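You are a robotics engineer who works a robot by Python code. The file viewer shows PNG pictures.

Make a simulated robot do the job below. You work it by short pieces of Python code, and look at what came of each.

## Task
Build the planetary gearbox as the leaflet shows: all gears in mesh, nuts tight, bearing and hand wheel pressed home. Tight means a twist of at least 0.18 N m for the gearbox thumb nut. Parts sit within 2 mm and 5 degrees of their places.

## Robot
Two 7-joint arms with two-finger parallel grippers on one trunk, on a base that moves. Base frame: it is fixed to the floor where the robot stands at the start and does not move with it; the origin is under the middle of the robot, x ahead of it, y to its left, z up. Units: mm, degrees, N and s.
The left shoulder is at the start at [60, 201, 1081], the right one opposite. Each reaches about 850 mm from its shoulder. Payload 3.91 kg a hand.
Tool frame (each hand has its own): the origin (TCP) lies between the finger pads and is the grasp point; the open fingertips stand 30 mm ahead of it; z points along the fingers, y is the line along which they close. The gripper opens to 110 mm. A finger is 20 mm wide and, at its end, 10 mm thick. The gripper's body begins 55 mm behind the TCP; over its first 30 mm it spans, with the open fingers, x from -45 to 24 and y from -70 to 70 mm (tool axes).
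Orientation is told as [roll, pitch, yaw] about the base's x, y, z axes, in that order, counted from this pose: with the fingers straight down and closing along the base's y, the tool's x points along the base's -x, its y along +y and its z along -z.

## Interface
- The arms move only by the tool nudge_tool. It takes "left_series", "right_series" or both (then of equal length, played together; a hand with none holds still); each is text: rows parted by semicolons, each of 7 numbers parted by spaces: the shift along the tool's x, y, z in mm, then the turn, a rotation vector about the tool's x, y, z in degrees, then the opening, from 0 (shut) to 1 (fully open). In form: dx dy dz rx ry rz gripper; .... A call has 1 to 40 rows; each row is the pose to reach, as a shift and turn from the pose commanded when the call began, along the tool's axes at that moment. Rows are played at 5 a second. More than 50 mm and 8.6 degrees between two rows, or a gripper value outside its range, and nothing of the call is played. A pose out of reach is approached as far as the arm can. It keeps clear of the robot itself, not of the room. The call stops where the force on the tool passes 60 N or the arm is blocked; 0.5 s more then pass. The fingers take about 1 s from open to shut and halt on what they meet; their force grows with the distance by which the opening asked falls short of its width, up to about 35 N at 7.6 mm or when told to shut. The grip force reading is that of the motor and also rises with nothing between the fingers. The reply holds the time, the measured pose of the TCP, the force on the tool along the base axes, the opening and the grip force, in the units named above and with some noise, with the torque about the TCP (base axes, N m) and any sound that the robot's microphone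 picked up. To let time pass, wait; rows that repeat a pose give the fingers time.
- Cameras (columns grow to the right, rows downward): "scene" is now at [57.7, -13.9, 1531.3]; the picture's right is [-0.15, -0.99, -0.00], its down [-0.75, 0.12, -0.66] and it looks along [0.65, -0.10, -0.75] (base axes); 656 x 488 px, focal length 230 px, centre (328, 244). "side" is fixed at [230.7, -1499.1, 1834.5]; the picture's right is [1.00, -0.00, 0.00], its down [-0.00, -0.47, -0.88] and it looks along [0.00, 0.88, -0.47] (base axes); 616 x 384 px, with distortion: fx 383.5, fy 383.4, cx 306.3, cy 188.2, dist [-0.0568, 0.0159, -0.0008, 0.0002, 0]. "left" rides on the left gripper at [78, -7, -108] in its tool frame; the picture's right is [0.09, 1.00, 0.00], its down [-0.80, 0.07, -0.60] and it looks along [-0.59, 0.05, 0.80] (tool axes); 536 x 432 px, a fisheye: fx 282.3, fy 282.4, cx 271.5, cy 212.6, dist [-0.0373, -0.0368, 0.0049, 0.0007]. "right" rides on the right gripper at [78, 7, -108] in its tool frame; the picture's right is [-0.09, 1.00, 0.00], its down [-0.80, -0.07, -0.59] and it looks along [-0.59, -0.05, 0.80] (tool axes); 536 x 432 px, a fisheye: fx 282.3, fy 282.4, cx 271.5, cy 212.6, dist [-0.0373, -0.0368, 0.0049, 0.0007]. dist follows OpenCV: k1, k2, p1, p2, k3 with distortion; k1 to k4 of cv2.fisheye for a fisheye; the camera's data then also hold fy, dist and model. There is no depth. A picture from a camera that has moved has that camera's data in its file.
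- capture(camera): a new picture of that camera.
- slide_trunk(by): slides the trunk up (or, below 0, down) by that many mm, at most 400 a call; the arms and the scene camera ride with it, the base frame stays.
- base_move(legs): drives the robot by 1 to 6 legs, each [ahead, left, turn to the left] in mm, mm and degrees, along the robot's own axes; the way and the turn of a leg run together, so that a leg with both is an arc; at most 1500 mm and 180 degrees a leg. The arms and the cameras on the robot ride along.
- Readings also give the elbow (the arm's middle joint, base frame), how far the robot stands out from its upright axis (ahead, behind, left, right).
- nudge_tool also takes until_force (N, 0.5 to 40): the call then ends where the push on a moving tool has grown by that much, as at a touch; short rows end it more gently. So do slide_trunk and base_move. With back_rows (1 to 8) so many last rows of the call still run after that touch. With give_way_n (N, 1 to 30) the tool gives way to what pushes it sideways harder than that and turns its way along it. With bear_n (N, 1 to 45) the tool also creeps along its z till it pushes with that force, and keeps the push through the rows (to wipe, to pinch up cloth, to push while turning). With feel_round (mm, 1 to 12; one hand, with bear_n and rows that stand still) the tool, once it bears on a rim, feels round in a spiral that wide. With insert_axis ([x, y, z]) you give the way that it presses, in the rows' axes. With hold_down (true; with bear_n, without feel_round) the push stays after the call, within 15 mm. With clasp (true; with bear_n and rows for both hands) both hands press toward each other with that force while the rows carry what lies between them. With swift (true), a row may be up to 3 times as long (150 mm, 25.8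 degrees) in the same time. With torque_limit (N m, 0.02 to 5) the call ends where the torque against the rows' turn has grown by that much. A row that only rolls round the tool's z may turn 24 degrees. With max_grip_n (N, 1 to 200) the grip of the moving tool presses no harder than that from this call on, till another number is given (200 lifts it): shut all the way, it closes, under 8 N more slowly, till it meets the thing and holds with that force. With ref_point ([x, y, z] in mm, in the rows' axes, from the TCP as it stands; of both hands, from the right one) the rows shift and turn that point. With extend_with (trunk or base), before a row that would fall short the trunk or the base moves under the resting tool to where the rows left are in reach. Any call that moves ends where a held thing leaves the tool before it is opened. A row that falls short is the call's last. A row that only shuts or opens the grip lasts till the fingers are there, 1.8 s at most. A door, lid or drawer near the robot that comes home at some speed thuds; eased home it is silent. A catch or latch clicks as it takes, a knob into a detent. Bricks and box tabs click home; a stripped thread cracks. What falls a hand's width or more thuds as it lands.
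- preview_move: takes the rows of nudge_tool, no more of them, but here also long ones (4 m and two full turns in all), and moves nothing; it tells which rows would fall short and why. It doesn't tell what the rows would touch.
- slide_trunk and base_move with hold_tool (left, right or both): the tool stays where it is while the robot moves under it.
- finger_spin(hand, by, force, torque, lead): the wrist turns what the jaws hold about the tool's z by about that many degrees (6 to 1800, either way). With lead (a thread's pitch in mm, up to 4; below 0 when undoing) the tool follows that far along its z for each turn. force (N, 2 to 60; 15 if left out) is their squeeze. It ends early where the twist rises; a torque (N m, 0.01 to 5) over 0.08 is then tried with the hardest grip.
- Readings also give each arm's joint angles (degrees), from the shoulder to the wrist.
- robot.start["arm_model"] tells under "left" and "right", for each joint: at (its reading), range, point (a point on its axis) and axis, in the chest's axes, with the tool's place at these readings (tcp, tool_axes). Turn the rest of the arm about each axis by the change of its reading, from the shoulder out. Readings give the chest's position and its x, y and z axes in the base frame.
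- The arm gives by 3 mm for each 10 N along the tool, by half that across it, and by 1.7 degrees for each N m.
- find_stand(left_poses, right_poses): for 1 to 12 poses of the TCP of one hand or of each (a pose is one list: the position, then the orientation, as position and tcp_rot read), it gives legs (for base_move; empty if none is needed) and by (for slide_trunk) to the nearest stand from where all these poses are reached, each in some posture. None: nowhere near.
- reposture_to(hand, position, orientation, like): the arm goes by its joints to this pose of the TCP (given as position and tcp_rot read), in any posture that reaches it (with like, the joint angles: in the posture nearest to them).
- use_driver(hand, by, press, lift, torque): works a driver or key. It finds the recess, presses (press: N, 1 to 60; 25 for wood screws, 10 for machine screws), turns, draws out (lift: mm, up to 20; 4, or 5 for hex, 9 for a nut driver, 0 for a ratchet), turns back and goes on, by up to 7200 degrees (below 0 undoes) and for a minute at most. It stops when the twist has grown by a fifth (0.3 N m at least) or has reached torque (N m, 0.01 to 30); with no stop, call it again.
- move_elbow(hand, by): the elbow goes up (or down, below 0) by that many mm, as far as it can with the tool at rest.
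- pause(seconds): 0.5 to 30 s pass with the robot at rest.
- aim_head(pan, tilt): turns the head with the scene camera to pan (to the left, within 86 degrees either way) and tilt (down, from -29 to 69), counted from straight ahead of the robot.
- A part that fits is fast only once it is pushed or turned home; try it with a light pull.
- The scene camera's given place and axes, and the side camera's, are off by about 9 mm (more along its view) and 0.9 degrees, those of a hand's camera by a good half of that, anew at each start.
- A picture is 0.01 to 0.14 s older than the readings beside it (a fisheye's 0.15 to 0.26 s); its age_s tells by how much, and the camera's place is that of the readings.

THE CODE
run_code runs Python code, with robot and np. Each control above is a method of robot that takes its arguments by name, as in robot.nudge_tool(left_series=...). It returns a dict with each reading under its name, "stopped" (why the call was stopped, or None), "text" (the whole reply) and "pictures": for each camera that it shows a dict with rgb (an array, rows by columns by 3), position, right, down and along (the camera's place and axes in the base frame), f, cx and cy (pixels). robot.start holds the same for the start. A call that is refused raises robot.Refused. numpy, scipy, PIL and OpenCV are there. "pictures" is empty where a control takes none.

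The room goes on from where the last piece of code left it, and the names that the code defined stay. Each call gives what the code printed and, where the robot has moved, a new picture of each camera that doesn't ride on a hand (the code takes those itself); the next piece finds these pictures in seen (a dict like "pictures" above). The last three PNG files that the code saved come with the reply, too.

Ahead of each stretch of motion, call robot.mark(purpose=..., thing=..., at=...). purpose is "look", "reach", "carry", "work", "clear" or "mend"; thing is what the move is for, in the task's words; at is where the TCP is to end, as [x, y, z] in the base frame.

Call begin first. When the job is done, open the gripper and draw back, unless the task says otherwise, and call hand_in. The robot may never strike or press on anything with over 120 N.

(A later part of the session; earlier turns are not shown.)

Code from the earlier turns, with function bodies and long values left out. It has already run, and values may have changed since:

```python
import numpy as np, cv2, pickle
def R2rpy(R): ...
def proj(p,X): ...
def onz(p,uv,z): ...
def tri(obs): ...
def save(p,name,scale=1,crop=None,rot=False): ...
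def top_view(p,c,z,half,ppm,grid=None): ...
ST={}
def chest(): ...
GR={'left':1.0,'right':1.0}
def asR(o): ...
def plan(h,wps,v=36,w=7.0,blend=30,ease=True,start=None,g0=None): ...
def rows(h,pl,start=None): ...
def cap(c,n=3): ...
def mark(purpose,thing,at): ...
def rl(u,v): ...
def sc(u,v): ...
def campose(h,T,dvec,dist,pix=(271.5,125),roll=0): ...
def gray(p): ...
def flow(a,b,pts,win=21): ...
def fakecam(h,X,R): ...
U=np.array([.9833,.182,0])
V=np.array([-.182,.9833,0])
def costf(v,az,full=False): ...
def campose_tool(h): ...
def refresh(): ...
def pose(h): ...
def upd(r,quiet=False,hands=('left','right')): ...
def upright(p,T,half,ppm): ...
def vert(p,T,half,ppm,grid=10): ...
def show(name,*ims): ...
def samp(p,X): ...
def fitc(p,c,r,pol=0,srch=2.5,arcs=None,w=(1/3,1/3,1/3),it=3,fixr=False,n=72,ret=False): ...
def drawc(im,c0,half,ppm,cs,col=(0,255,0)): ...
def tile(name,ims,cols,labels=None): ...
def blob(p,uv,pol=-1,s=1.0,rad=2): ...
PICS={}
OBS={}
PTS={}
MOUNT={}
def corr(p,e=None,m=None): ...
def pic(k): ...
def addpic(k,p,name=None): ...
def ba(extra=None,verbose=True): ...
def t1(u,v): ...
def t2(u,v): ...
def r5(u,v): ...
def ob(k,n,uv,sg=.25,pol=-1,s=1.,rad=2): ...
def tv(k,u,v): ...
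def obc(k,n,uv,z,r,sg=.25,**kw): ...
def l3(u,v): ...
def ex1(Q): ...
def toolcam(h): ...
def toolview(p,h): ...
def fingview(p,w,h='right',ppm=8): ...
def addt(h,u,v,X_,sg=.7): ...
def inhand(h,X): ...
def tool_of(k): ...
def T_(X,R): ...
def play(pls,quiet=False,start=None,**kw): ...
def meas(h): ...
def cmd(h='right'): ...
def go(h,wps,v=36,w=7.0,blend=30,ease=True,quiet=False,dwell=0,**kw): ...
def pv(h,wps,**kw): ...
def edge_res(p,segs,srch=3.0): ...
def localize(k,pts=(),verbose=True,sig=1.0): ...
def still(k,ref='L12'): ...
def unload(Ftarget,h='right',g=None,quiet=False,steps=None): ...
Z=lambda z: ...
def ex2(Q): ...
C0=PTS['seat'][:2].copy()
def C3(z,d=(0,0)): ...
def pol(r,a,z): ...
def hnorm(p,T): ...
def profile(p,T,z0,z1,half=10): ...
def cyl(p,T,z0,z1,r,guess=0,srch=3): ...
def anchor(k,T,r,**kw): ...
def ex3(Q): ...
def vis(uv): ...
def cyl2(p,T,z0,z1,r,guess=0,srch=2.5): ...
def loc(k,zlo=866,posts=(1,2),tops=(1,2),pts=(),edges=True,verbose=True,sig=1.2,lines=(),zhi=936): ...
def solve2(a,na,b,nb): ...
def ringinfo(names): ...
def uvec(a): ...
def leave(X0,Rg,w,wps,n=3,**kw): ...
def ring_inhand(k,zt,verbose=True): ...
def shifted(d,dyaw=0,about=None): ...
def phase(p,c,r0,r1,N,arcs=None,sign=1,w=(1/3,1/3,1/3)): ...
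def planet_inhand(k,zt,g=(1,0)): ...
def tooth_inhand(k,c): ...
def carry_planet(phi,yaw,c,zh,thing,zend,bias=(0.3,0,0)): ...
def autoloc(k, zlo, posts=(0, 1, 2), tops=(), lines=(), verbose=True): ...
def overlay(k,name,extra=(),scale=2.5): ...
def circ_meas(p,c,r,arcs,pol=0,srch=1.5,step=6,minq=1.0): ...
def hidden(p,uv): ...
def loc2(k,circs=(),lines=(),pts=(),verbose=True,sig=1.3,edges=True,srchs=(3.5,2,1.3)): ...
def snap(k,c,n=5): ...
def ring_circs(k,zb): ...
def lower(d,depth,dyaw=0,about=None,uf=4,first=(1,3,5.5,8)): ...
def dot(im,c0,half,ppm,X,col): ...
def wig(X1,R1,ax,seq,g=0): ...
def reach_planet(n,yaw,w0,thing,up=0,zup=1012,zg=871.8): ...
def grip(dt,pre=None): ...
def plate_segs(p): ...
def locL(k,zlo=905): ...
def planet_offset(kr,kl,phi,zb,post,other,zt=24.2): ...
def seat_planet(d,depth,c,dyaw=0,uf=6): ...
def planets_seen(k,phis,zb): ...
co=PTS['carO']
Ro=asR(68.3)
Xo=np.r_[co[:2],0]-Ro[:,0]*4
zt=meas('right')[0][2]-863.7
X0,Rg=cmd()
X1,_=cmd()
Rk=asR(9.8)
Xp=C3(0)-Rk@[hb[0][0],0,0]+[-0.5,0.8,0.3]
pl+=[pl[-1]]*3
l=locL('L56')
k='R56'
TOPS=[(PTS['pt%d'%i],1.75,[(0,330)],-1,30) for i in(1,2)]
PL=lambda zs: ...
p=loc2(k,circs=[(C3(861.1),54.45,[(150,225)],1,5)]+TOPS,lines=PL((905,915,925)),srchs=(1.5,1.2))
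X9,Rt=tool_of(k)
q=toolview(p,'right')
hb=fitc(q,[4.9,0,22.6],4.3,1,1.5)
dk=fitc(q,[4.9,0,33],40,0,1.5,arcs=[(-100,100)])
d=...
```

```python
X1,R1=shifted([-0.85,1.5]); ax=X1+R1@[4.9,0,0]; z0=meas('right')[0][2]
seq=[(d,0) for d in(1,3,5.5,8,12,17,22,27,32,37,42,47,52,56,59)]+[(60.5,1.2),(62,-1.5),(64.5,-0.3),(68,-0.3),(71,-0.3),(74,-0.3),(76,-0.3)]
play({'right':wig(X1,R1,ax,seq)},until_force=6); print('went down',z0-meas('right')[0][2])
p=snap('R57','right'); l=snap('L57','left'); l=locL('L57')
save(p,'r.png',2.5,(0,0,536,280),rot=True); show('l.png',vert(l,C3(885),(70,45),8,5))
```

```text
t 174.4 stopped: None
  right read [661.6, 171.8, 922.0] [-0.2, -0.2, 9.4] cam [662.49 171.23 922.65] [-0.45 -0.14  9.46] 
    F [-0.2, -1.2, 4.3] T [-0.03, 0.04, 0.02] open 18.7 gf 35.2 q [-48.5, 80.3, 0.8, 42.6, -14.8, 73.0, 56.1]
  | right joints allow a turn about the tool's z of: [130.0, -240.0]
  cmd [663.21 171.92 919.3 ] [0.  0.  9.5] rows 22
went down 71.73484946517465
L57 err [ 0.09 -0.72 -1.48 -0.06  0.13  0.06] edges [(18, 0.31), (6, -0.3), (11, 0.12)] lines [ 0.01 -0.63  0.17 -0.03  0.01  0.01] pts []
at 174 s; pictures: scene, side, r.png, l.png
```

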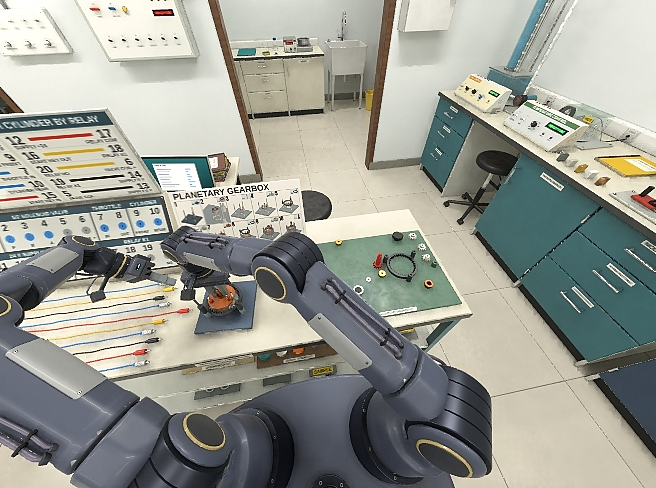

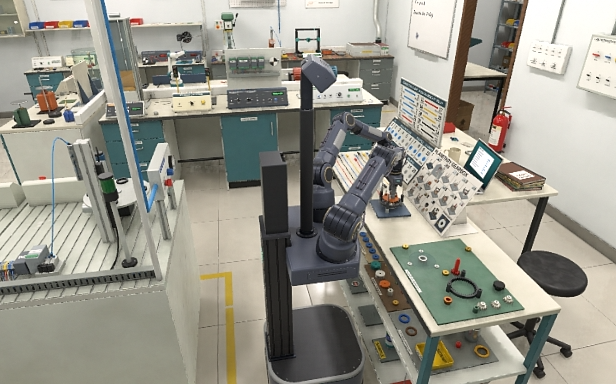

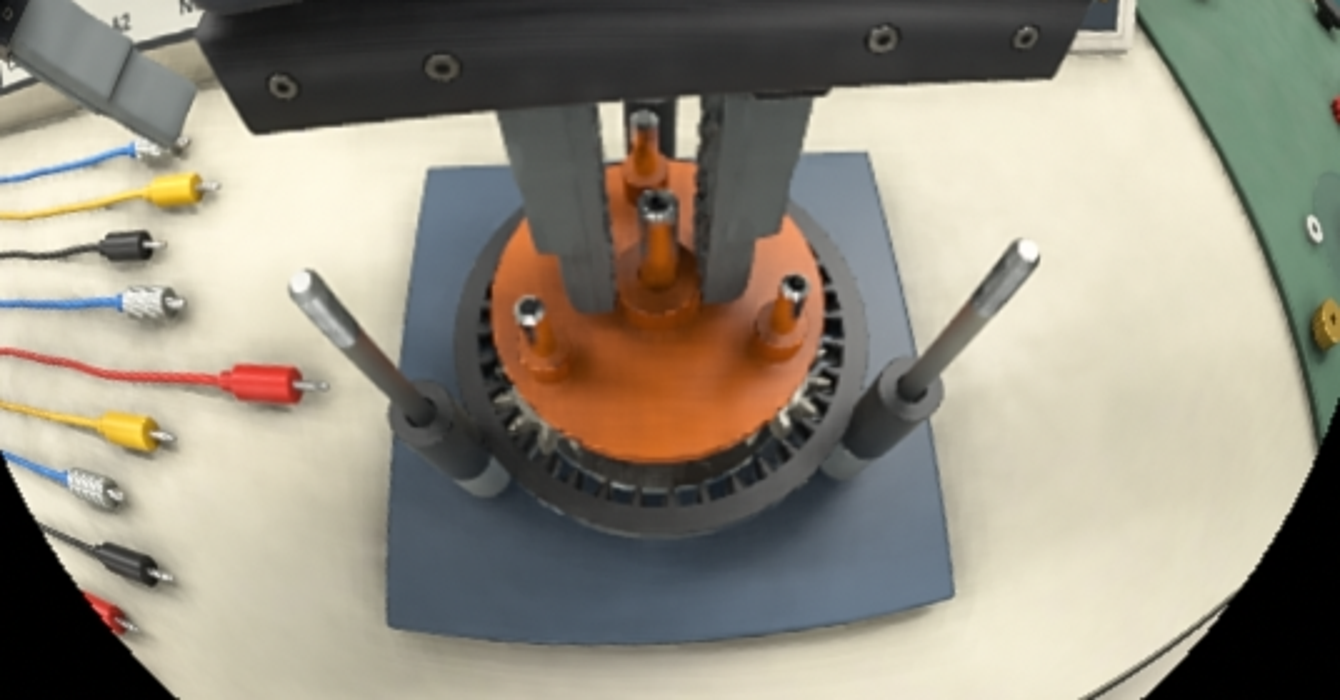

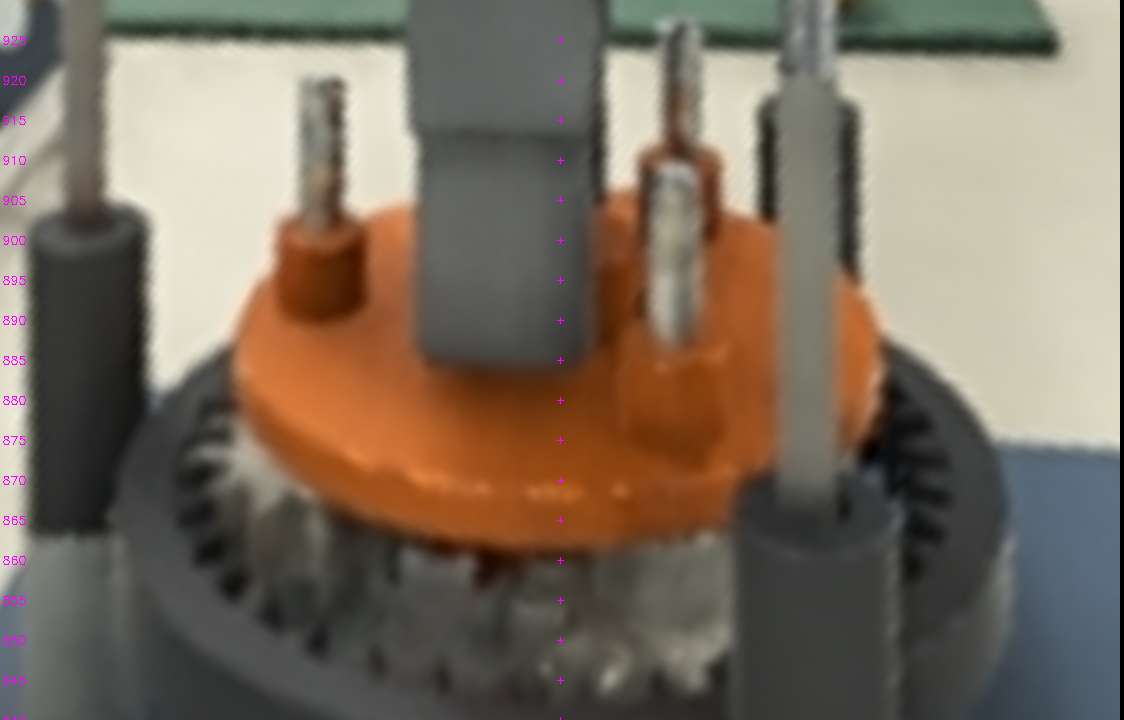

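```python
k='R54'
print(obc(k,'carO',r5(654,290),863.7,4.3,sg=.2,pol=1,srch=1.5),obc(k,'rB1',r5(388,499),863.9,3.5,sg=.2,pol=1,srch=1.5),obc(k,'nut2',r5(221,507),841.8,3.4,sg=.2,pol=1,srch=1.5))
for n,uv,s_ in(('earA',(95,206),1.),('earB',(167,392),1.4),('pl6',(1066,668),1.6)): ob(k,n,r5(*uv),.3,s=s_)
ob(k,'redT',r5(225,356),.5,0); ob(k,'knob',r5(950,521),.7,0); ob(k,'lid',r5(66,322),.5,0)
ob('R30','redT',r5(66,219),.6,0); ob('R4','redT',t1(638,320),.6,0); ob('R4','lid',t1(446,717),.4,0); ob('R5','lid',r5(129,521),.5,0); ob('R37','lid',r5(75,535),.6,0); ob('L2','lid',t2(612,715),.4,0)
k='R41'
for n,uv,s_ in(('pl1',(654,263),2.),('earC',(400,135),1.6),('rB3',(1096,268),2),('rB2',(1274,163),1.2),('pl4',(1317,300),1.1),('pl5',(1331,211),1.),('pl6',(1315,114),.9),('pl3',(1294,480),1.2)): ob(k,n,r5(*uv),.35,s=s_)
ob(k,'bush',r5(1152,522),.5,0); ob(k,'knob',r5(1232,25),1.2,0); ob('S4','knob',proj(pic('S4'),[962,-426,853])[0],3,0)
del OBS['S4']['knob']
for n in('redT','knob','lid','pl5','pl6'): PTS[n]=tri([(pic(kk),OBS[kk][n][:2]) for kk in OBS if n in OBS[kk]])[0]
def ex3(Q):
    o=[ex2(Q)]
    for g in(('rB1','rB2','rB3'),('pl1','pl2','pl3','pl4','pl5','pl6')):
        z=np.array([Q[n][2] for n in g]); o.append((z-z.mean())/.15)
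    return np.concatenate(o)
keep={n:PTS[n].copy() for n in('seat','pt0','pt1','pt2','sp0','sp1','sp2','cFL','cFR','cNL','cNR')}; keepM={h:MOUNT[h].copy() for h in MOUNT}
ba(ex3,verbose=1); print(PTS['seat']-keep['seat'])
for n in('redT','knob','lid','pl4','pl5','pl6','bush','earA','earB','earC','nut1','nut2','nut3','rB1','rB2','rB3'): print(n,PTS[n])
rT=PTS['redT']
show('t1.png',vert(pic('R54'),np.r_[rT[:2],865],(25,55),7,5),vert(pic('R30'),np.r_[rT[:2],865],(25,55),7,5),vert(pic('L4'),np.r_[rT[:2],865],(25,55),7,5))
show('t2.png',vert(pic('R41'),np.r_[PTS['knob'][:2],842],(30,28),8,5),vert(pic('R41'),np.r_[PTS['bush'][:2],838],(22,28),8,5),vert(pic('R37'),np.r_[PTS['lid'][:2],835],(25,28),8,5))
```

```text
(array([ 922.26, -341.88,  863.7 ]), 4.27, 0.11) (array([ 844.45, -364.38,  863.9 ]), 3.37, 0.09) (array([ 783.71, -344.79,  841.8 ]), 3.35, 0.09)
left [ 0.54  3.17 -1.2  -0.14 -0.36 -0.35] +- [0.41 0.39 0.6  0.11 0.11 0.1 ]
right [-1.29  5.31 -6.94 -0.17 -0.14  0.28] +- [0.24 0.26 0.54 0.08 0.07 0.07]
scene [ 2.6   0.17  7.69 -0.41 -0.01  0.89] +- [3.23 3.21 1.44 0.24 0.21 0.11]
R4 26 rms 0.38 [ 0.86  0.53 -0.26 -0.04 -0.02  0.04] []
R5 12 rms 0.24 [ 1.08 -0.75 -0.77  0.03  0.02  0.04] []
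L2 26 rms 0.44 [-1.96 -0.86  1.66 -0.02  0.01  0.05] []
L4 10 rms 0.57 [-1.44 -0.65 -0.14  0.02  0.02 -0.04] []
S4 23 rms 0.41 [ 0.01 -0.01 -0.01  0.    0.   -0.  ] []
L0 4 rms 0.37 [ 0.08 -0.44 -0.18 -0.02  0.01 -0.04] []
R0 1 rms 0.40 [-0.2   0.58  0.28  0.07 -0.01  0.05] []
R7 6 rms 0.37 [ 0.97 -0.66 -0.21 -0.03 -0.07  0.  ] [('earA', 0.8)]
R9 10 rms 0.30 [ 1.1   0.98  0.42  0.04 -0.04 -0.08] []
L9 9 rms 0.88 [-0.25 -0.69  1.77 -0.09 -0.05 -0.01] [('sp1', 1.9)]
R30 16 rms 0.46 [ 0.98  1.22 -0.42 -0.01 -0.03  0.05] [('pl3', 0.8), ('carW', 1.1)]
R33 10 rms 0.14 [-0.32  0.34  0.34  0.04  0.02 -0.01] []
R37 6 rms 0.13 [ 0.03 -0.75  0.12 -0.06 -0.02 -0.01] []
R41 10 rms 0.49 [-0.81 -0.14  0.69  0.01  0.03 -0.04] [('pl3', 1.2)]
R54 9 rms 0.11 [-0.86  0.6   0.63  0.03  0.03 -0.03] []
[ 0.06 -0.   -0.02]
redT [ 826.29 -333.16  897.69]
knob [ 958.75 -427.58  848.3 ]
lid [ 715.55 -255.34  840.95]
pl4 [ 857.9  -519.98  846.29]
pl5 [ 910.12 -514.27  846.29]
pl6 [ 965.05 -490.65  846.32]
bush [ 741.88 -495.24  843.35]
earA [ 725.51 -194.54  831.35]
earB [ 762.84 -295.    831.25]
earC [ 657.31 -277.07  831.27]
nut1 [ 663.46 -170.61  841.46]
nut2 [ 782.1  -343.64  841.44]
nut3 [ 929.18 -192.2   841.45]
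rB1 [ 843.15 -363.34  863.45]
rB2 [ 864.87 -468.45  863.52]
rB3 [ 763.16 -434.72  863.4 ]
at 174 s; pictures: t1.png, t2.png
```

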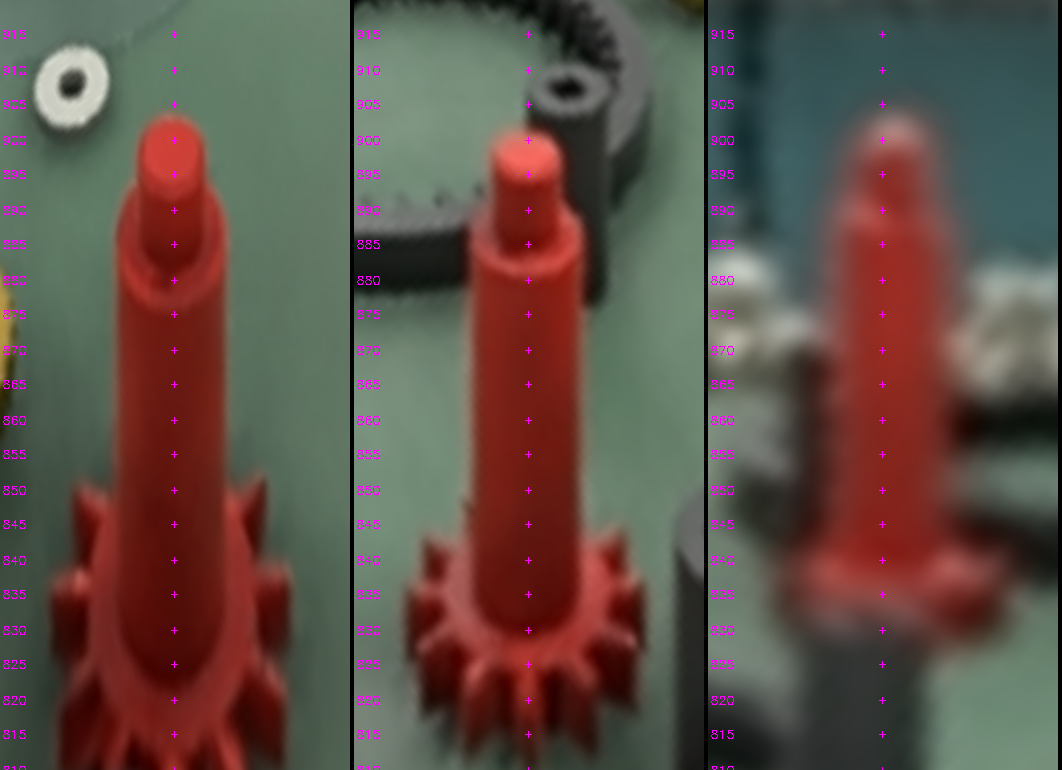

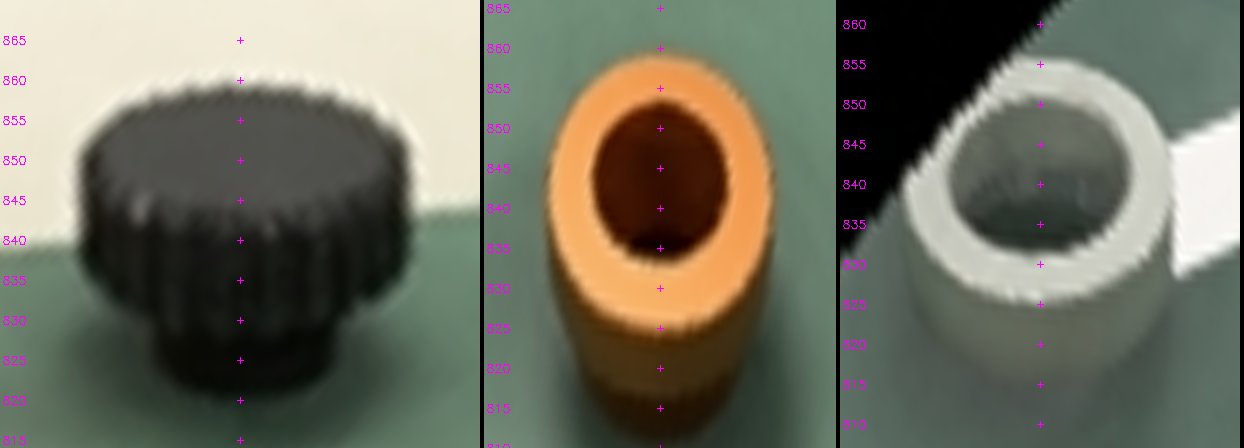

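```python
cB,aB=ringinfo(('rB1','rB2','rB3')); az=aB-60; Ra=asR(az+90); Xa=np.r_[cB[:2],0]+uvec(az)*48.3; print(az,Xa)
X0,Rg=cmd(); X1=X0+[0,0,2.5]
pl=[(X1,Rg,0)]+leave(X1,Rg,28,[(np.r_[X0[:2],1012],Rg,28),(Xa+[-12,45,990],Ra,None),(Xa+[0,0,940],Ra,None),(Xa+[0,0,860.5],Ra,None)],v=42,blend=30)
pl+=[pl[-1]]*3
mark('reach','the second ring gear',Xa+[0,0,860])
play({'right':pl})
p=snap('R58','right'); l=snap('L58','left'); l=locL('L58')
zt=meas('right')[0][2]-863.6; print(zt); a,b,o=ring_inhand('R58',zt)
save(p,'r.png',2.5,(0,0,536,280),rot=True); show('l.png',vert(l,(C0[0],C0[1],895),(70,50),8,5))
```

```text
-108.30944586929601 [ 808.55 -468.02    0.  ]
t 181.1 stopped: None
  right read [808.1, -472.6, 862.5] [0.0, 0.0, -18.4] cam [ 808.25 -473.13  861.87] [ -0.22  -0.03 -18.36] 
    F [-0.1, -0.2, -0.5] T [0.01, 0.0, 0.0] open 27.7 gf 0.2 q [14.7, 41.5, -14.7, 89.3, -12.6, 42.1, 12.6]
  | left_mean force: [0.11, -0.06, -0.18]
  | right_mean force: [0.09, -0.16, 0.1]
  | right joints allow a turn about the tool's z of: [210.0, -210.0]
  cmd [ 808.55 -468.02  860.5 ] [  0.     0.   -18.31] rows 29
L58 err [ 0.29 -0.89 -0.31 -0.1   0.13  0.04] edges [(18, 0.19), (4, -0.27), (11, -0.04)] lines [-0.03 -0.53  0.13  0.01  1.19  0.01] pts []
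-1.4140226091355999
(array([54.02, 20.07, -1.41]), np.float64(3.5347171015180106), np.float64(0.06561948425605951)) (array([  0.21, 113.1 ,  -1.41]), np.float64(3.349317763374174), np.float64(0.10674281101123051)) (array([-0.06, 51.05, 23.69]), np.float64(54.93981075358247), np.float64(0.182460413815135)) lug distance 107.46877167871685
at 181 s; pictures: scene, side, r.png, l.png
```

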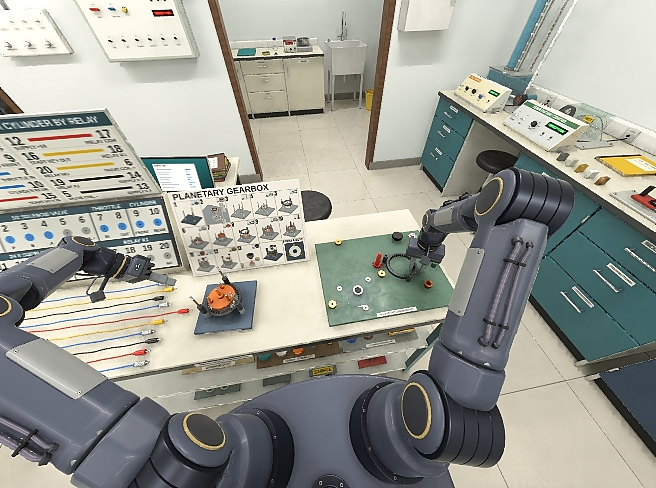

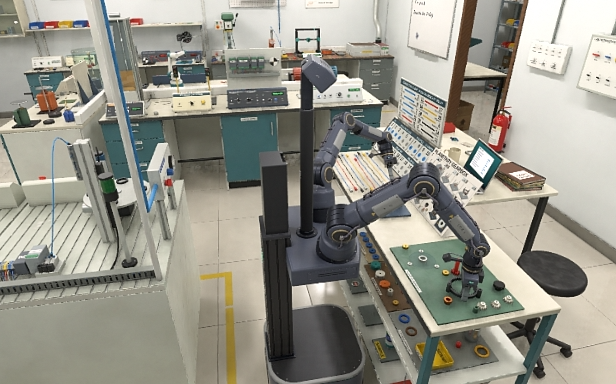

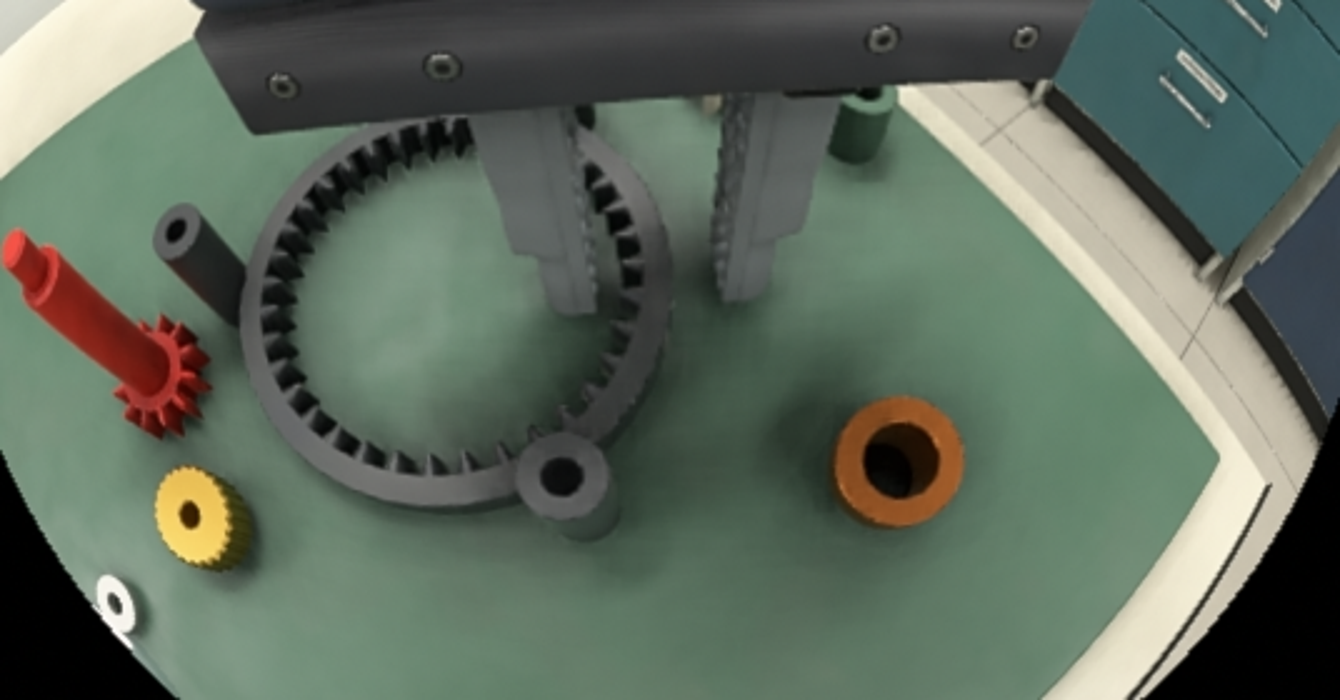

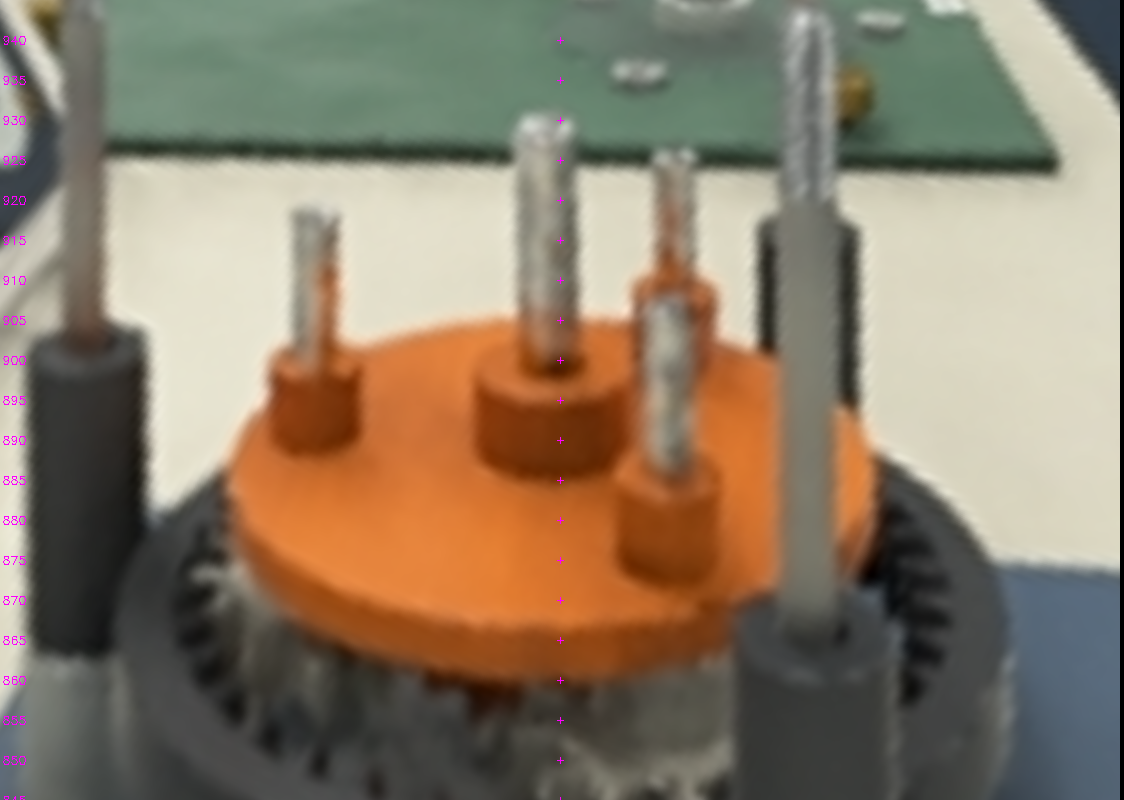

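```python
grip([0,2.6,1.9])
p=snap('R59','right'); a,b,o=ring_inhand('R59',-3.9)
assert 10<ST['right_opening']<13
X1,Rg=cmd(); Rr=asR(37.0); Xr=C3(0)-Rr@[o[0],o[1],0]+[-0.8,0.2,0.3]
mark('carry','the second ring gear onto the three posts',Xr+[0,0,931.5])
pl=[(X1+[0,0,d],Rg,0) for d in(10,35)]
pl+=plan('right',[(X1+[0,0,125],Rg,None),(Xr+[20,-110,1020],Rr,None),(Xr+[0,0,1018],Rr,None),(Xr+[0,0,998],Rr,None)],v=40,blend=25,start=(X1+[0,0,35],Rg))
pl+=[pl[-1]]*3
play({'right':pl})
p=snap('R60','right'); l=snap('L60','left'); l=locL('L60')
save(p,'r.png',2.5,(0,0,536,280),rot=True); show('l.png',vert(l,(C0[0],C0[1],960),(80,45),8,5))
```

```text
t 182.2 stopped: None
  right read [809.5, -468.5, 859.4] [0.0, -0.1, -18.4] cam [ 808.18 -469.44  859.79] [ -0.38  -0.1  -18.35] 
    F [0.8, 0.9, 0.0] T [-0.02, -0.02, -0.02] open 11.4 gf 35.3 q [14.2, 41.9, -14.8, 89.3, -12.7, 41.8, 13.2]
  | left_mean force: [0.24, 0.27, 0.09]
  | right_mean force: [0.06, -0.07, 0.04]
  | right joints allow a turn about the tool's z of: [210.0, -210.0]
  cmd [ 809.37 -465.55  858.6 ] [  0.     0.   -18.31] rows 3
(array([53.82, 17.51, -3.9 ]), np.float64(3.5141643218132224), np.float64(0.07098713972523404)) (array([ -0.15, 110.47,  -3.9 ]), np.float64(3.343165949737139), np.float64(0.10749354743772907)) (array([-0.18, 48.47, 21.2 ]), np.float64(54.72538054688764), np.float64(0.14236945544231275)) lug distance 107.4930907850962
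t 187.3 stopped: None
  right read [687.5, 131.4, 997.2] [0.2, -0.1, 36.9] cam [687.78 130.25 997.55] [ 0.   -0.11 36.98] 
    F [0.0, 0.1, -1.5] T [-0.05, 0.01, 0.0] open 11.4 gf 35.0 q [-43.8, 69.7, 6.8, 47.7, -20.2, 78.4, 27.3]
  | left_mean force: [0.16, 0.23, -0.03]
  | right_mean force: [0.33, 0.11, -1.23]
  | right joints allow a turn about the tool's z of: [160.0, -210.0]
  cmd [687.92 130.18 998.3 ] [ 0.  0. 37.] rows 25
L60 err [ 0.41 -1.47 -0.55 -0.09  0.1  -0.01] edges [(18, 0.23), (4, -0.21), (11, 0.02)] lines [ 0.42 -0.    0.58 -0.02  0.05  0.06] pts []
at 187 s; pictures: scene, side, r.png, l.png
```

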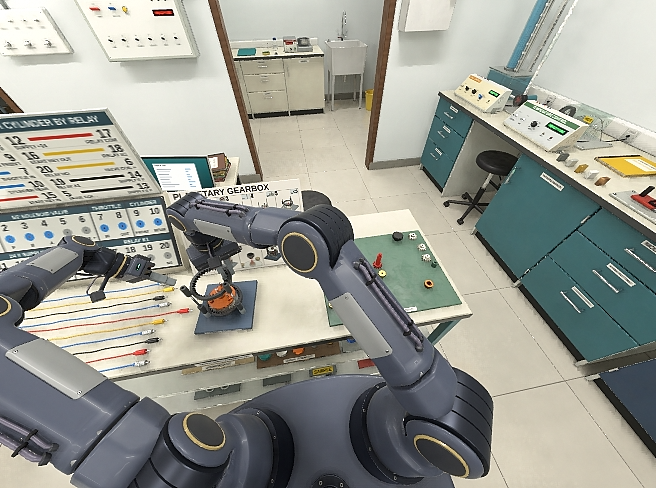

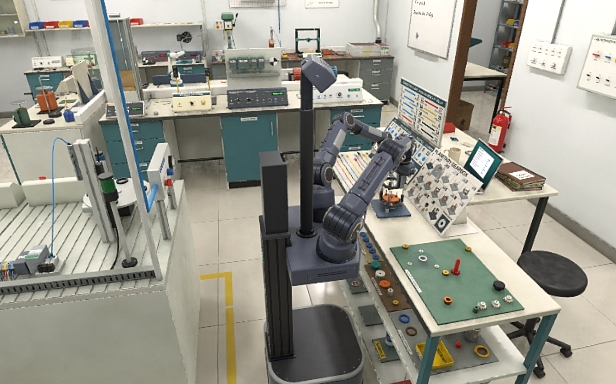

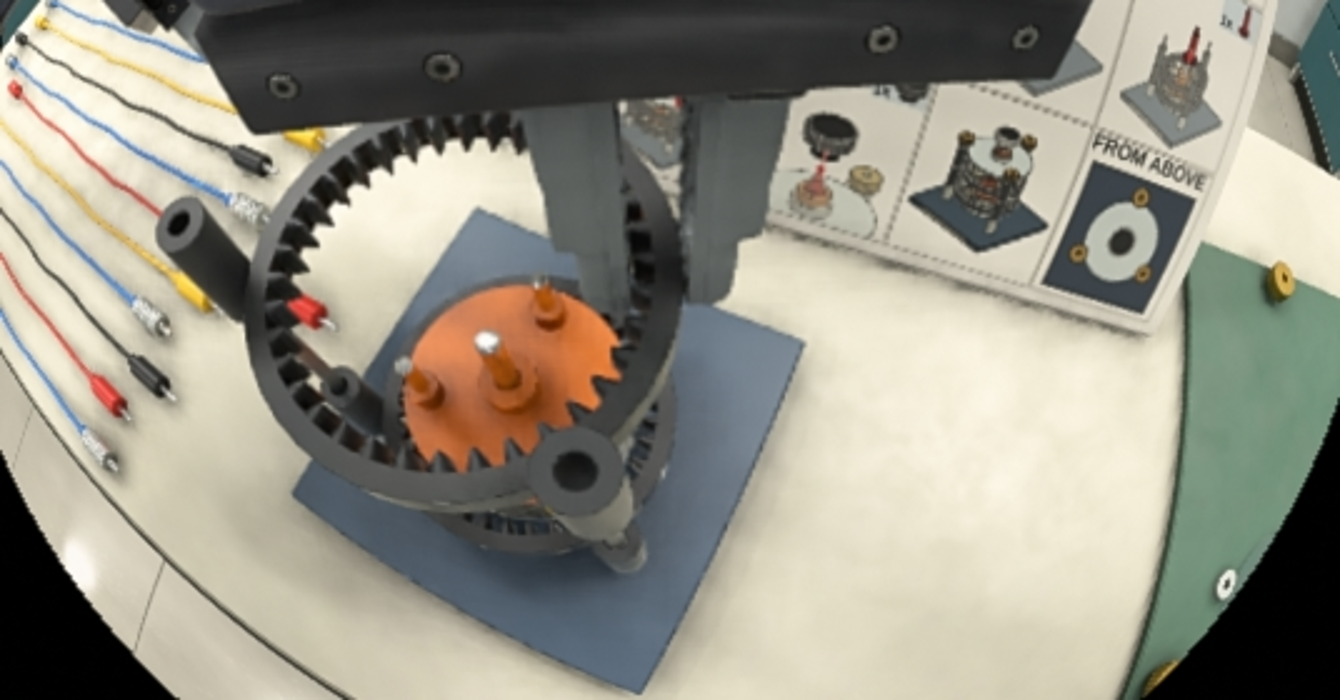

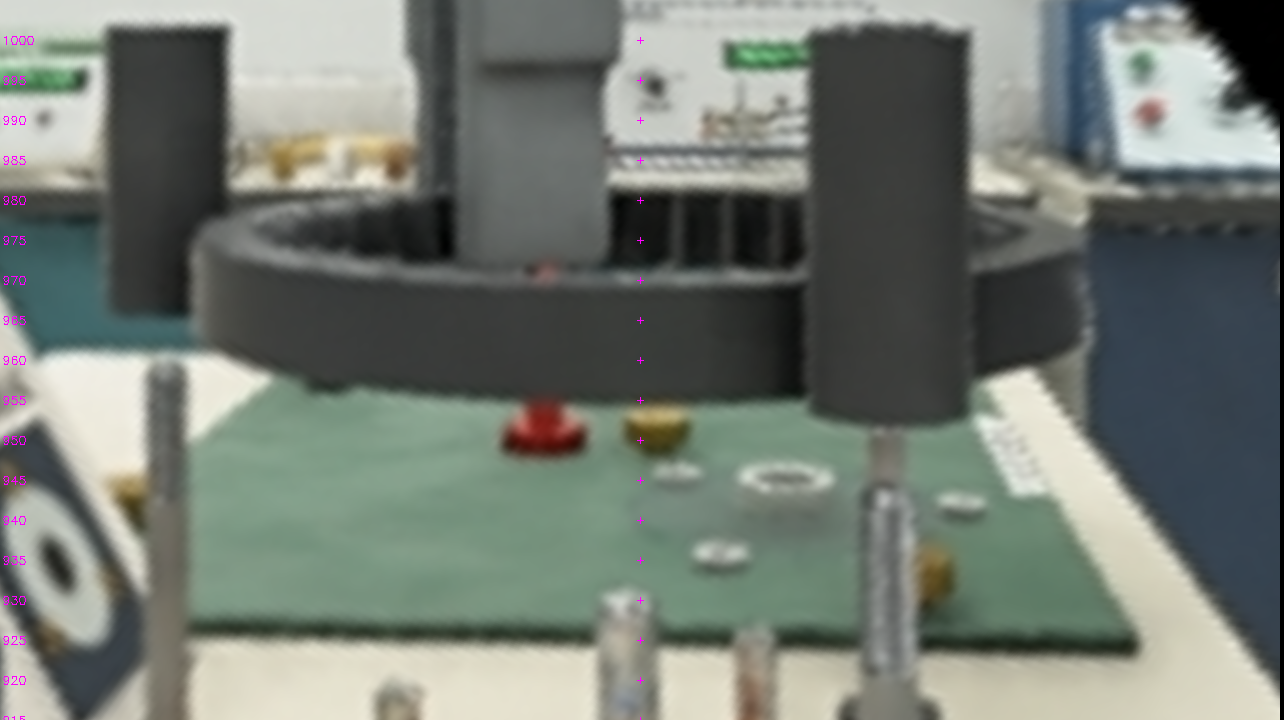

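```python
k='R60'
base=[(PTS['cFL'],r5(475,211)),(PTS['cFR'],r5(802,345)),(PTS['cNL'],r5(289,497)),(PTS['earA'],r5(1224,586)),(PTS['nut3'],r5(1280,281))]
p39=loc2('R39',pts=[(X_,uv,.4) for X_,uv in base]+[(PTS['sp2'],r5(620,553),.4)],lines=[(C3(0),880,900,3.8),(C3(0),900,920,3.8)])
uv=np.array([u for _,u in base]); f_=flow(PICS['R39'],PICS[k],uv,11); print(f_-uv)
p=loc2(k,pts=[(X_,u,.4) for (X_,_),u in zip(base,f_)],circs=[(C3(861.1),54.45,[(195,225),(270,290)],1,5)])
a,b,o=ring_inhand(k,-3.9); X9,Rt=tool_of(k); print(X9,R2rpy(Rt),tool_of('R39')[0])
print('lug2-post2',X9+Rt@a-PTS['pt2'],'lug1-post1',X9+Rt@b-PTS['pt1'],'centre',X9+Rt@o-C3(0))
for i in(0,1): print(i,[cyl2(l,PTS['pt%d'%i],z0,z1,7.6,0,3)[0].round(2) for z0,z1 in((982,990),(990,998))],'post',cyl2(l,PTS['pt%d'%i],940,954,2.8)[0].round(2))
```

```text
R39 err [ 0.63  0.09 -0.79 -0.12 -0.06 -0.02] edges [(24, -0.05, 0.12), (23, 0.24, 0.26), (20, -0.02, 0.15)] lines [0.21 0.12] pts [[1.4, -0.4], [-0.1, -0.7], [0.4, -0.8], [-0.3, -0.7], [-1.3, -0.0], [-0.1, -1.1]]
[[-1.35  1.3 ]
 [-1.19  1.45]
 [-0.99  1.63]
 [-0.98  1.08]
 [-0.67  0.83]]
R60 err [ 1.82  0.65 -0.77  0.   -0.05  0.01] edges [(9, 0.6, 0.6), (24, -0.15, 0.15), (24, 0.22, 0.24), (19, -0.15, 0.19), (5, -0.06, 0.42)] lines [] pts [[1.1, -0.2], [-0.3, -0.5], [0.4, -0.7], [-0.8, -0.9], [-1.9, 0.2]]
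(array([53.76, 17.5 , -3.9 ]), np.float64(3.5682057935616034), np.float64(0.08274500542907978)) (array([  0.02, 110.42,  -3.9 ]), np.float64(3.4229054612708865), np.float64(0.1149028595417956)) (array([ 0.28, 48.51, 21.2 ]), np.float64(54.66580891811411), np.float64(0.09180383984226409)) lug distance 107.34552061610374
[689.69 130.91 996.83] [-0.02 -0.15 36.99] [691.61 131.57 997.67]
lug2-post2 [ 0.6   0.54 42.48] lug1-post1 [ 0.5   0.87 42.58] centre [  0.65   0.71 975.61]
0 [np.float64(0.36), np.float64(0.46)] post 0.4
1 [np.float64(0.2), np.float64(0.06)] post -0.06
at 187 s; pictures: none, as the robot has not moved
```

```python
X1,R1=shifted([-0.05,-.25]); z0=meas('right')[0][2]
ds=[2,4.5,7,10,14]+list(np.arange(19,61,5))+[63,66,69,71]
play({'right':[(X1-[0,0,d],R1,0) for d in ds]},until_force=6); print('went down',z0-meas('right')[0][2])
p=snap('R61','right'); l=snap('L61','left'); l=loc('L61',posts=(0,1),tops=(),zlo=938,zhi=957)
save(p,'r.png',2.5,(0,0,536,280),rot=True); show('l.png',vert(l,(C0[0],C0[1],905),(80,60),7,5))
```

```text
t 191.7 stopped: stopped in row 18 (right hand): the force on the tool changed by as much as was asked; the commanded pose now lies on the row's line, as far along as the tool got
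  right read [687.4, 130.6, 930.8] [0.0, 0.0, 36.9] cam [687.21 130.84 930.87] [-0.16 -0.18 36.94] 
    F [0.8, 1.1, -0.3] T [0.07, -0.01, 0.0] open 11.4 gf 34.4 q [-42.5, 73.9, 5.7, 52.0, -20.9, 69.9, 28.3]
  | right joints allow a turn about the tool's z of: [160.0, -210.0]
  | stopped in row 18 (right hand): the force on the tool changed by as much as was asked; the commanded pose now lies on the row's line, as far along as the tool got
  cmd [687.3  130.72 930.83] [ 0.  0. 37.] rows 18
went down 66.53845197341718
L61 err [ 0.2  -0.74 -0.62 -0.08  0.14  0.04] edges [(18, 0.2), (3, -0.13), (11, 0.14)] lines [0.07 0.02] pts []
at 192 s; pictures: scene, side, r.png, l.png
```

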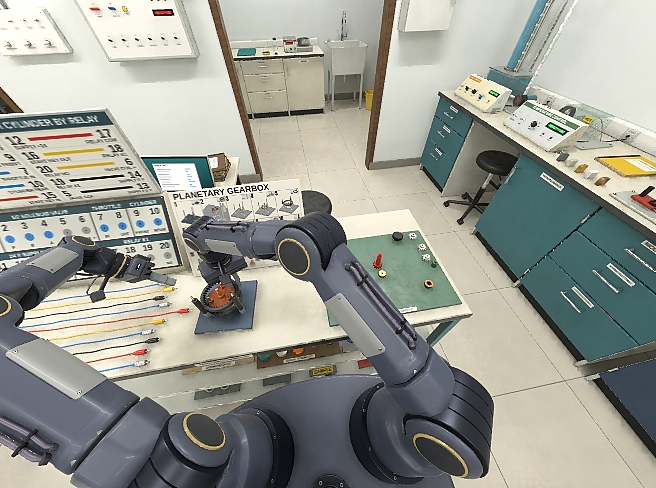

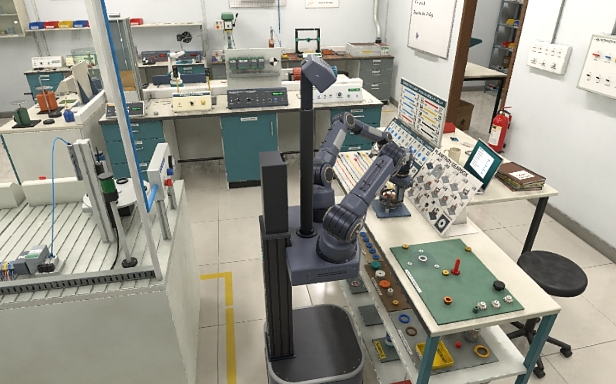

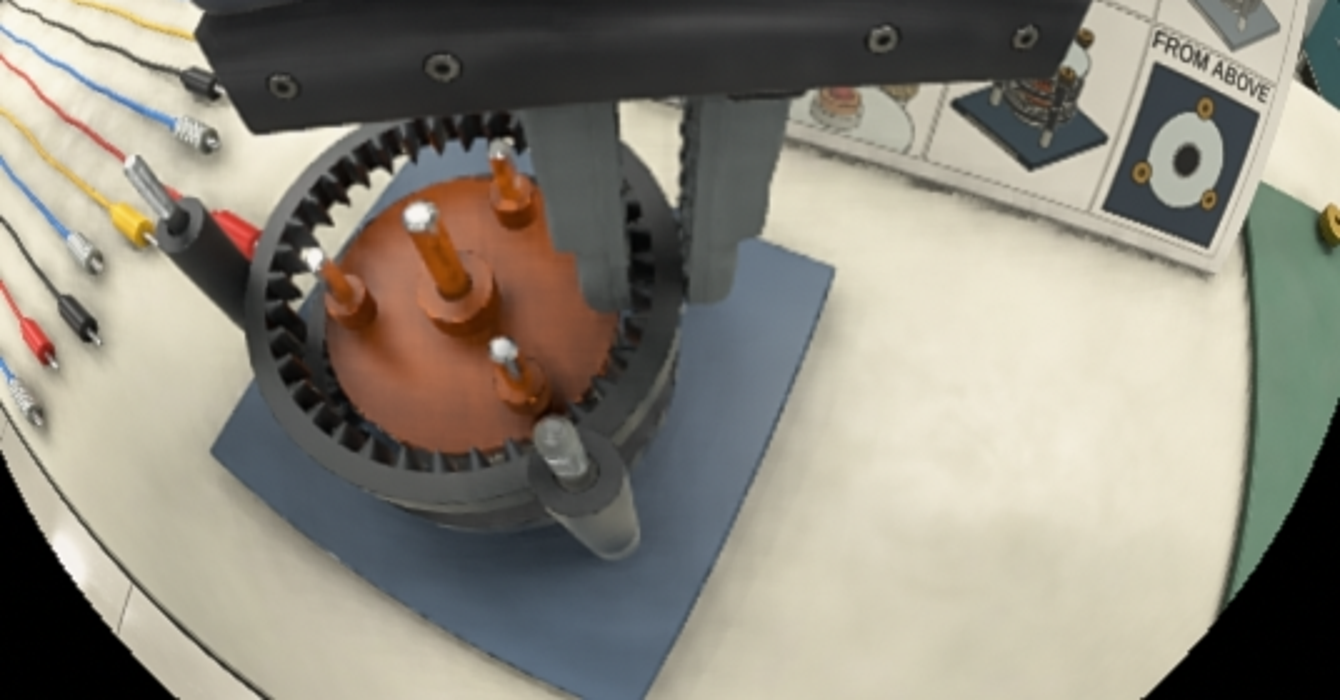

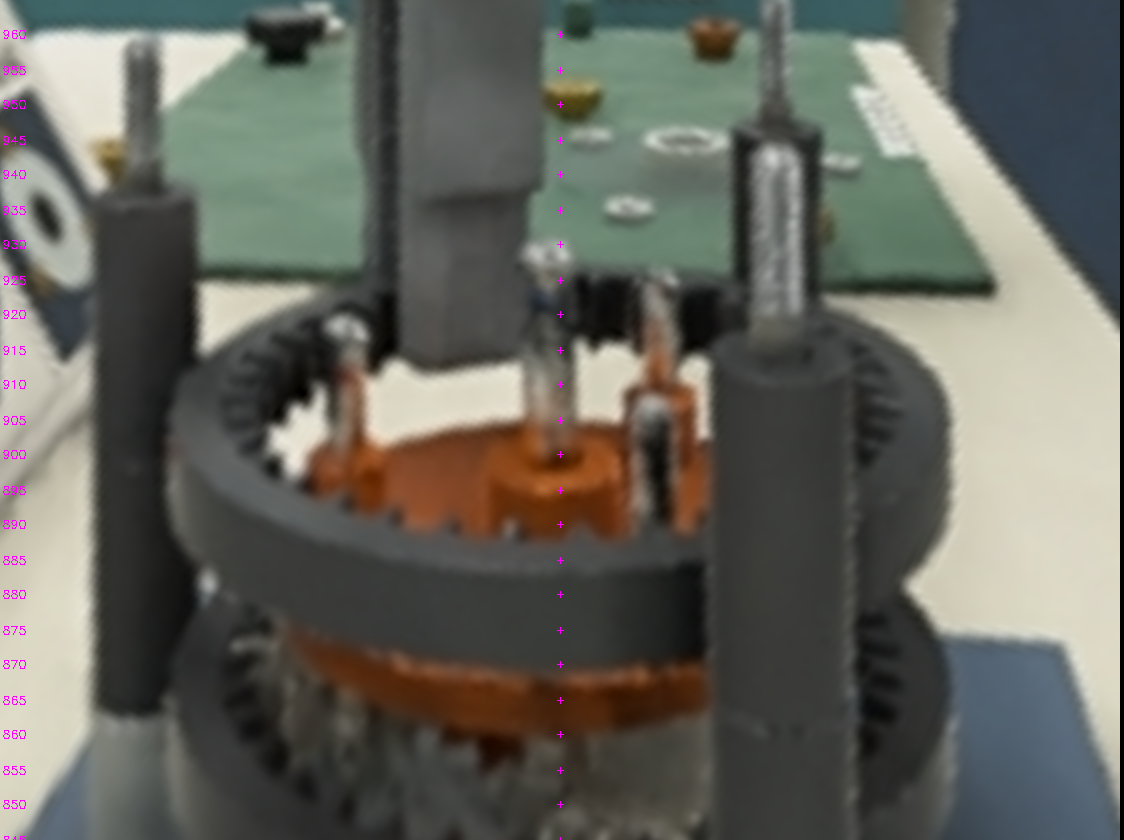

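```python
k='R61'
p=loc2(k,circs=[(C3(910.1),54.45,[(140,200),(270,290),(80,110)],0,5),(np.r_[PTS['pt2'][:2],935.1],7.6,[(260,380)],0,15)],pts=[(PTS['cFR'],r5(835,268),.5),(PTS['cNL'],r5(211,452),.5)])
X9,Rt=tool_of(k); a,b,o=ring_inhand(k,-3.9); print(X9,'ring centre',X9+Rt@o-C3(0))
print('hub',fitc(p,C3(899.4,(1,0)),10,0,2,arcs=[(130,330)],fixr=True)[0]-C3(0),'disc',fitc(p,C3(889.2,(1,0)),40,0,2,arcs=[(150,215)],fixr=True)[0]-C3(0))
PIN2={}
for a_,uv in((10,(501,150)),(130,(313,258)),(250,(503,349))):
    s_=fitc(p,pol(30,a_,899.2)+[1,0,0],5.7,0,2,arcs=[(120,320)],fixr=True)[0]
    n,dd=hnorm(l,s_); lat=cyl2(l,s_,908,916,2.7)[0]; lr=cyl2(p,s_,905,915,2.7)
    print(a_,'shoulder',s_-C3(0),'az %.1f'%(np.degrees(np.arctan2(s_[1]-C0[1],s_[0]-C0[0]-1))%360),'top',onz(p,r5(*uv),918.5)-C3(0),'obs lateral',lat.round(2),n[:2],'right lateral',lr[0].round(2),lr[2][:2])
print('shaft top',onz(p,r5(421,213),929)-C3(0),cyl2(l,C3(0),912,924,3.8)[0],cyl2(p,C3(0),910,922,3.8)[:3])
for n,ks in(('pl4',('R30','R41','R33')),('pl5',('R30','R41')),('pl6',('R54','R41'))):
    for kk in ks: print(n,kk,phase(pic(kk),np.r_[PTS[n][:2],836],14,16,12,[(0,90),(90,180),(180,270),(270,360)]))
tile('t1.png',[top_view(pic(kk),PTS[n],836,22,9,grid=10) for n,kk in(('pl4','R30'),('pl5','R30'),('pl6','R54'))],3)
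```

```text
R61 err [ 1.58 -0.07  0.49 -0.12 -0.14 -0.03] edges [(23, -0.1, 0.11), (21, 0.24, 0.24), (18, 0.09, 0.17), (25, -0.04, 0.19), (9, -0.0, 0.1)] lines [] pts [[-0.5, -0.8], [0.9, -0.2]]
(array([53.74, 17.44, -3.9 ]), np.float64(3.9543338642654273), np.float64(0.10205151220512693)) (array([ -0.33, 110.78,  -3.9 ]), np.float64(3.8262982591347607), np.float64(0.09874725149002286)) (array([ 0.41, 48.66, 21.2 ]), np.float64(54.561216585602295), np.float64(0.17161579237409247)) lug distance 107.86678556009606
[689.09 130.5  931.43] ring centre [ -0.01   0.3  909.93]
hub [  1.14   1.72 899.4 ] disc [  1.31   1.34 889.2 ]
10 shoulder [ 30.33   6.38 899.2 ] az 12.3 top [ 30.04   5.04 918.5 ] obs lateral 2.48 [-0.93 -0.36] right lateral 0.06 [ 0.79 -0.61]
130 shoulder [-18.27  24.1  899.2 ] az 128.6 top [-18.5   24.47 918.5 ] obs lateral -0.5 [-0.98 -0.19] right lateral -0.1 [ 0.98 -0.18]
250 shoulder [ -9.3  -26.28 899.2 ] az 248.6 top [ -9.43 -26.84 918.5 ] obs lateral 0.4 [-0.98 -0.19] right lateral 0.3 [ 0.89 -0.46]
shaft top [  2.34   2.46 929.  ] -1.5999999999999992 (np.float64(0.5400000000000027), np.float64(3.749999999999999), array([ 0.91, -0.42,  0.  ]))
pl4 R30 (24.87, array([22.7, 25.5, 24.6, 27. ]), array([13.4, 10.9, 18. , 12.8]))
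pl4 R41 (23.48, array([27. , 24.7, 20.9, 21.4]), array([14.6, 21.8, 15.7, 17.4]))
pl4 R33 (27.22, array([ 3.7, 27.2, 24.3, 27.9]), array([10. ,  7.2, 20.8, 17.3]))
pl5 R30 (15.1, array([13.7, 14.4, 15.5, 16.1]), array([10.3, 18.7, 26.4, 17.3]))
pl5 R41 (13.96, array([13.6, 15.3, 11.2, 16.3]), array([10.2, 22.1, 14.1,  5.3]))
pl6 R54 (15.19, array([14.7, 15.1, 28.8, 16.4]), array([30.2, 37.9,  2.7, 13.9]))
pl6 R41 (16.76, array([10.7, 18.4, 17.4, 14.2]), array([ 5.5, 15.3, 14.2,  3.7]))
at 192 s; pictures: t1.png
```

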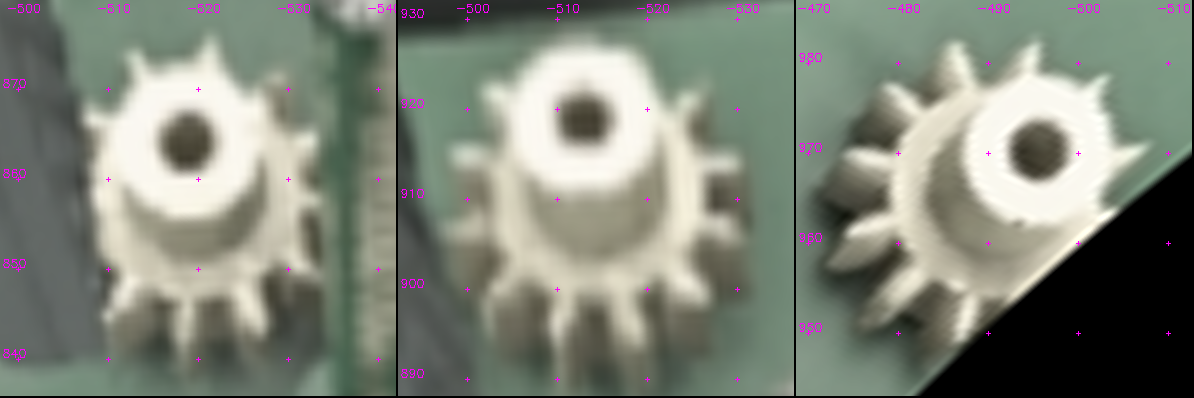

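```python
import inspect, glob
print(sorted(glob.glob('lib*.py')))
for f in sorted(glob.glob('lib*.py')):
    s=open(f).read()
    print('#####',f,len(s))
print(cmd('right'), meas('right'), GR)
```

```text
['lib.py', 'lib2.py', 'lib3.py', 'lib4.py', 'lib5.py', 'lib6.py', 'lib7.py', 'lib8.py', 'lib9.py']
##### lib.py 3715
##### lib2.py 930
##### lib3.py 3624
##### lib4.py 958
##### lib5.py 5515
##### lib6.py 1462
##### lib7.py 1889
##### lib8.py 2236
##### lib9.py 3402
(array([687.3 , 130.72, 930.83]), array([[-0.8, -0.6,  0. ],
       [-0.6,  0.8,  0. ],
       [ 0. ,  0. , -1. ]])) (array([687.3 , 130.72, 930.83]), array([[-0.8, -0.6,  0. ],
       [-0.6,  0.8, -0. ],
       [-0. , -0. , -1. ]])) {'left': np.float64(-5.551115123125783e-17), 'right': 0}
at 192 s; pictures: none, as the robot has not moved
```

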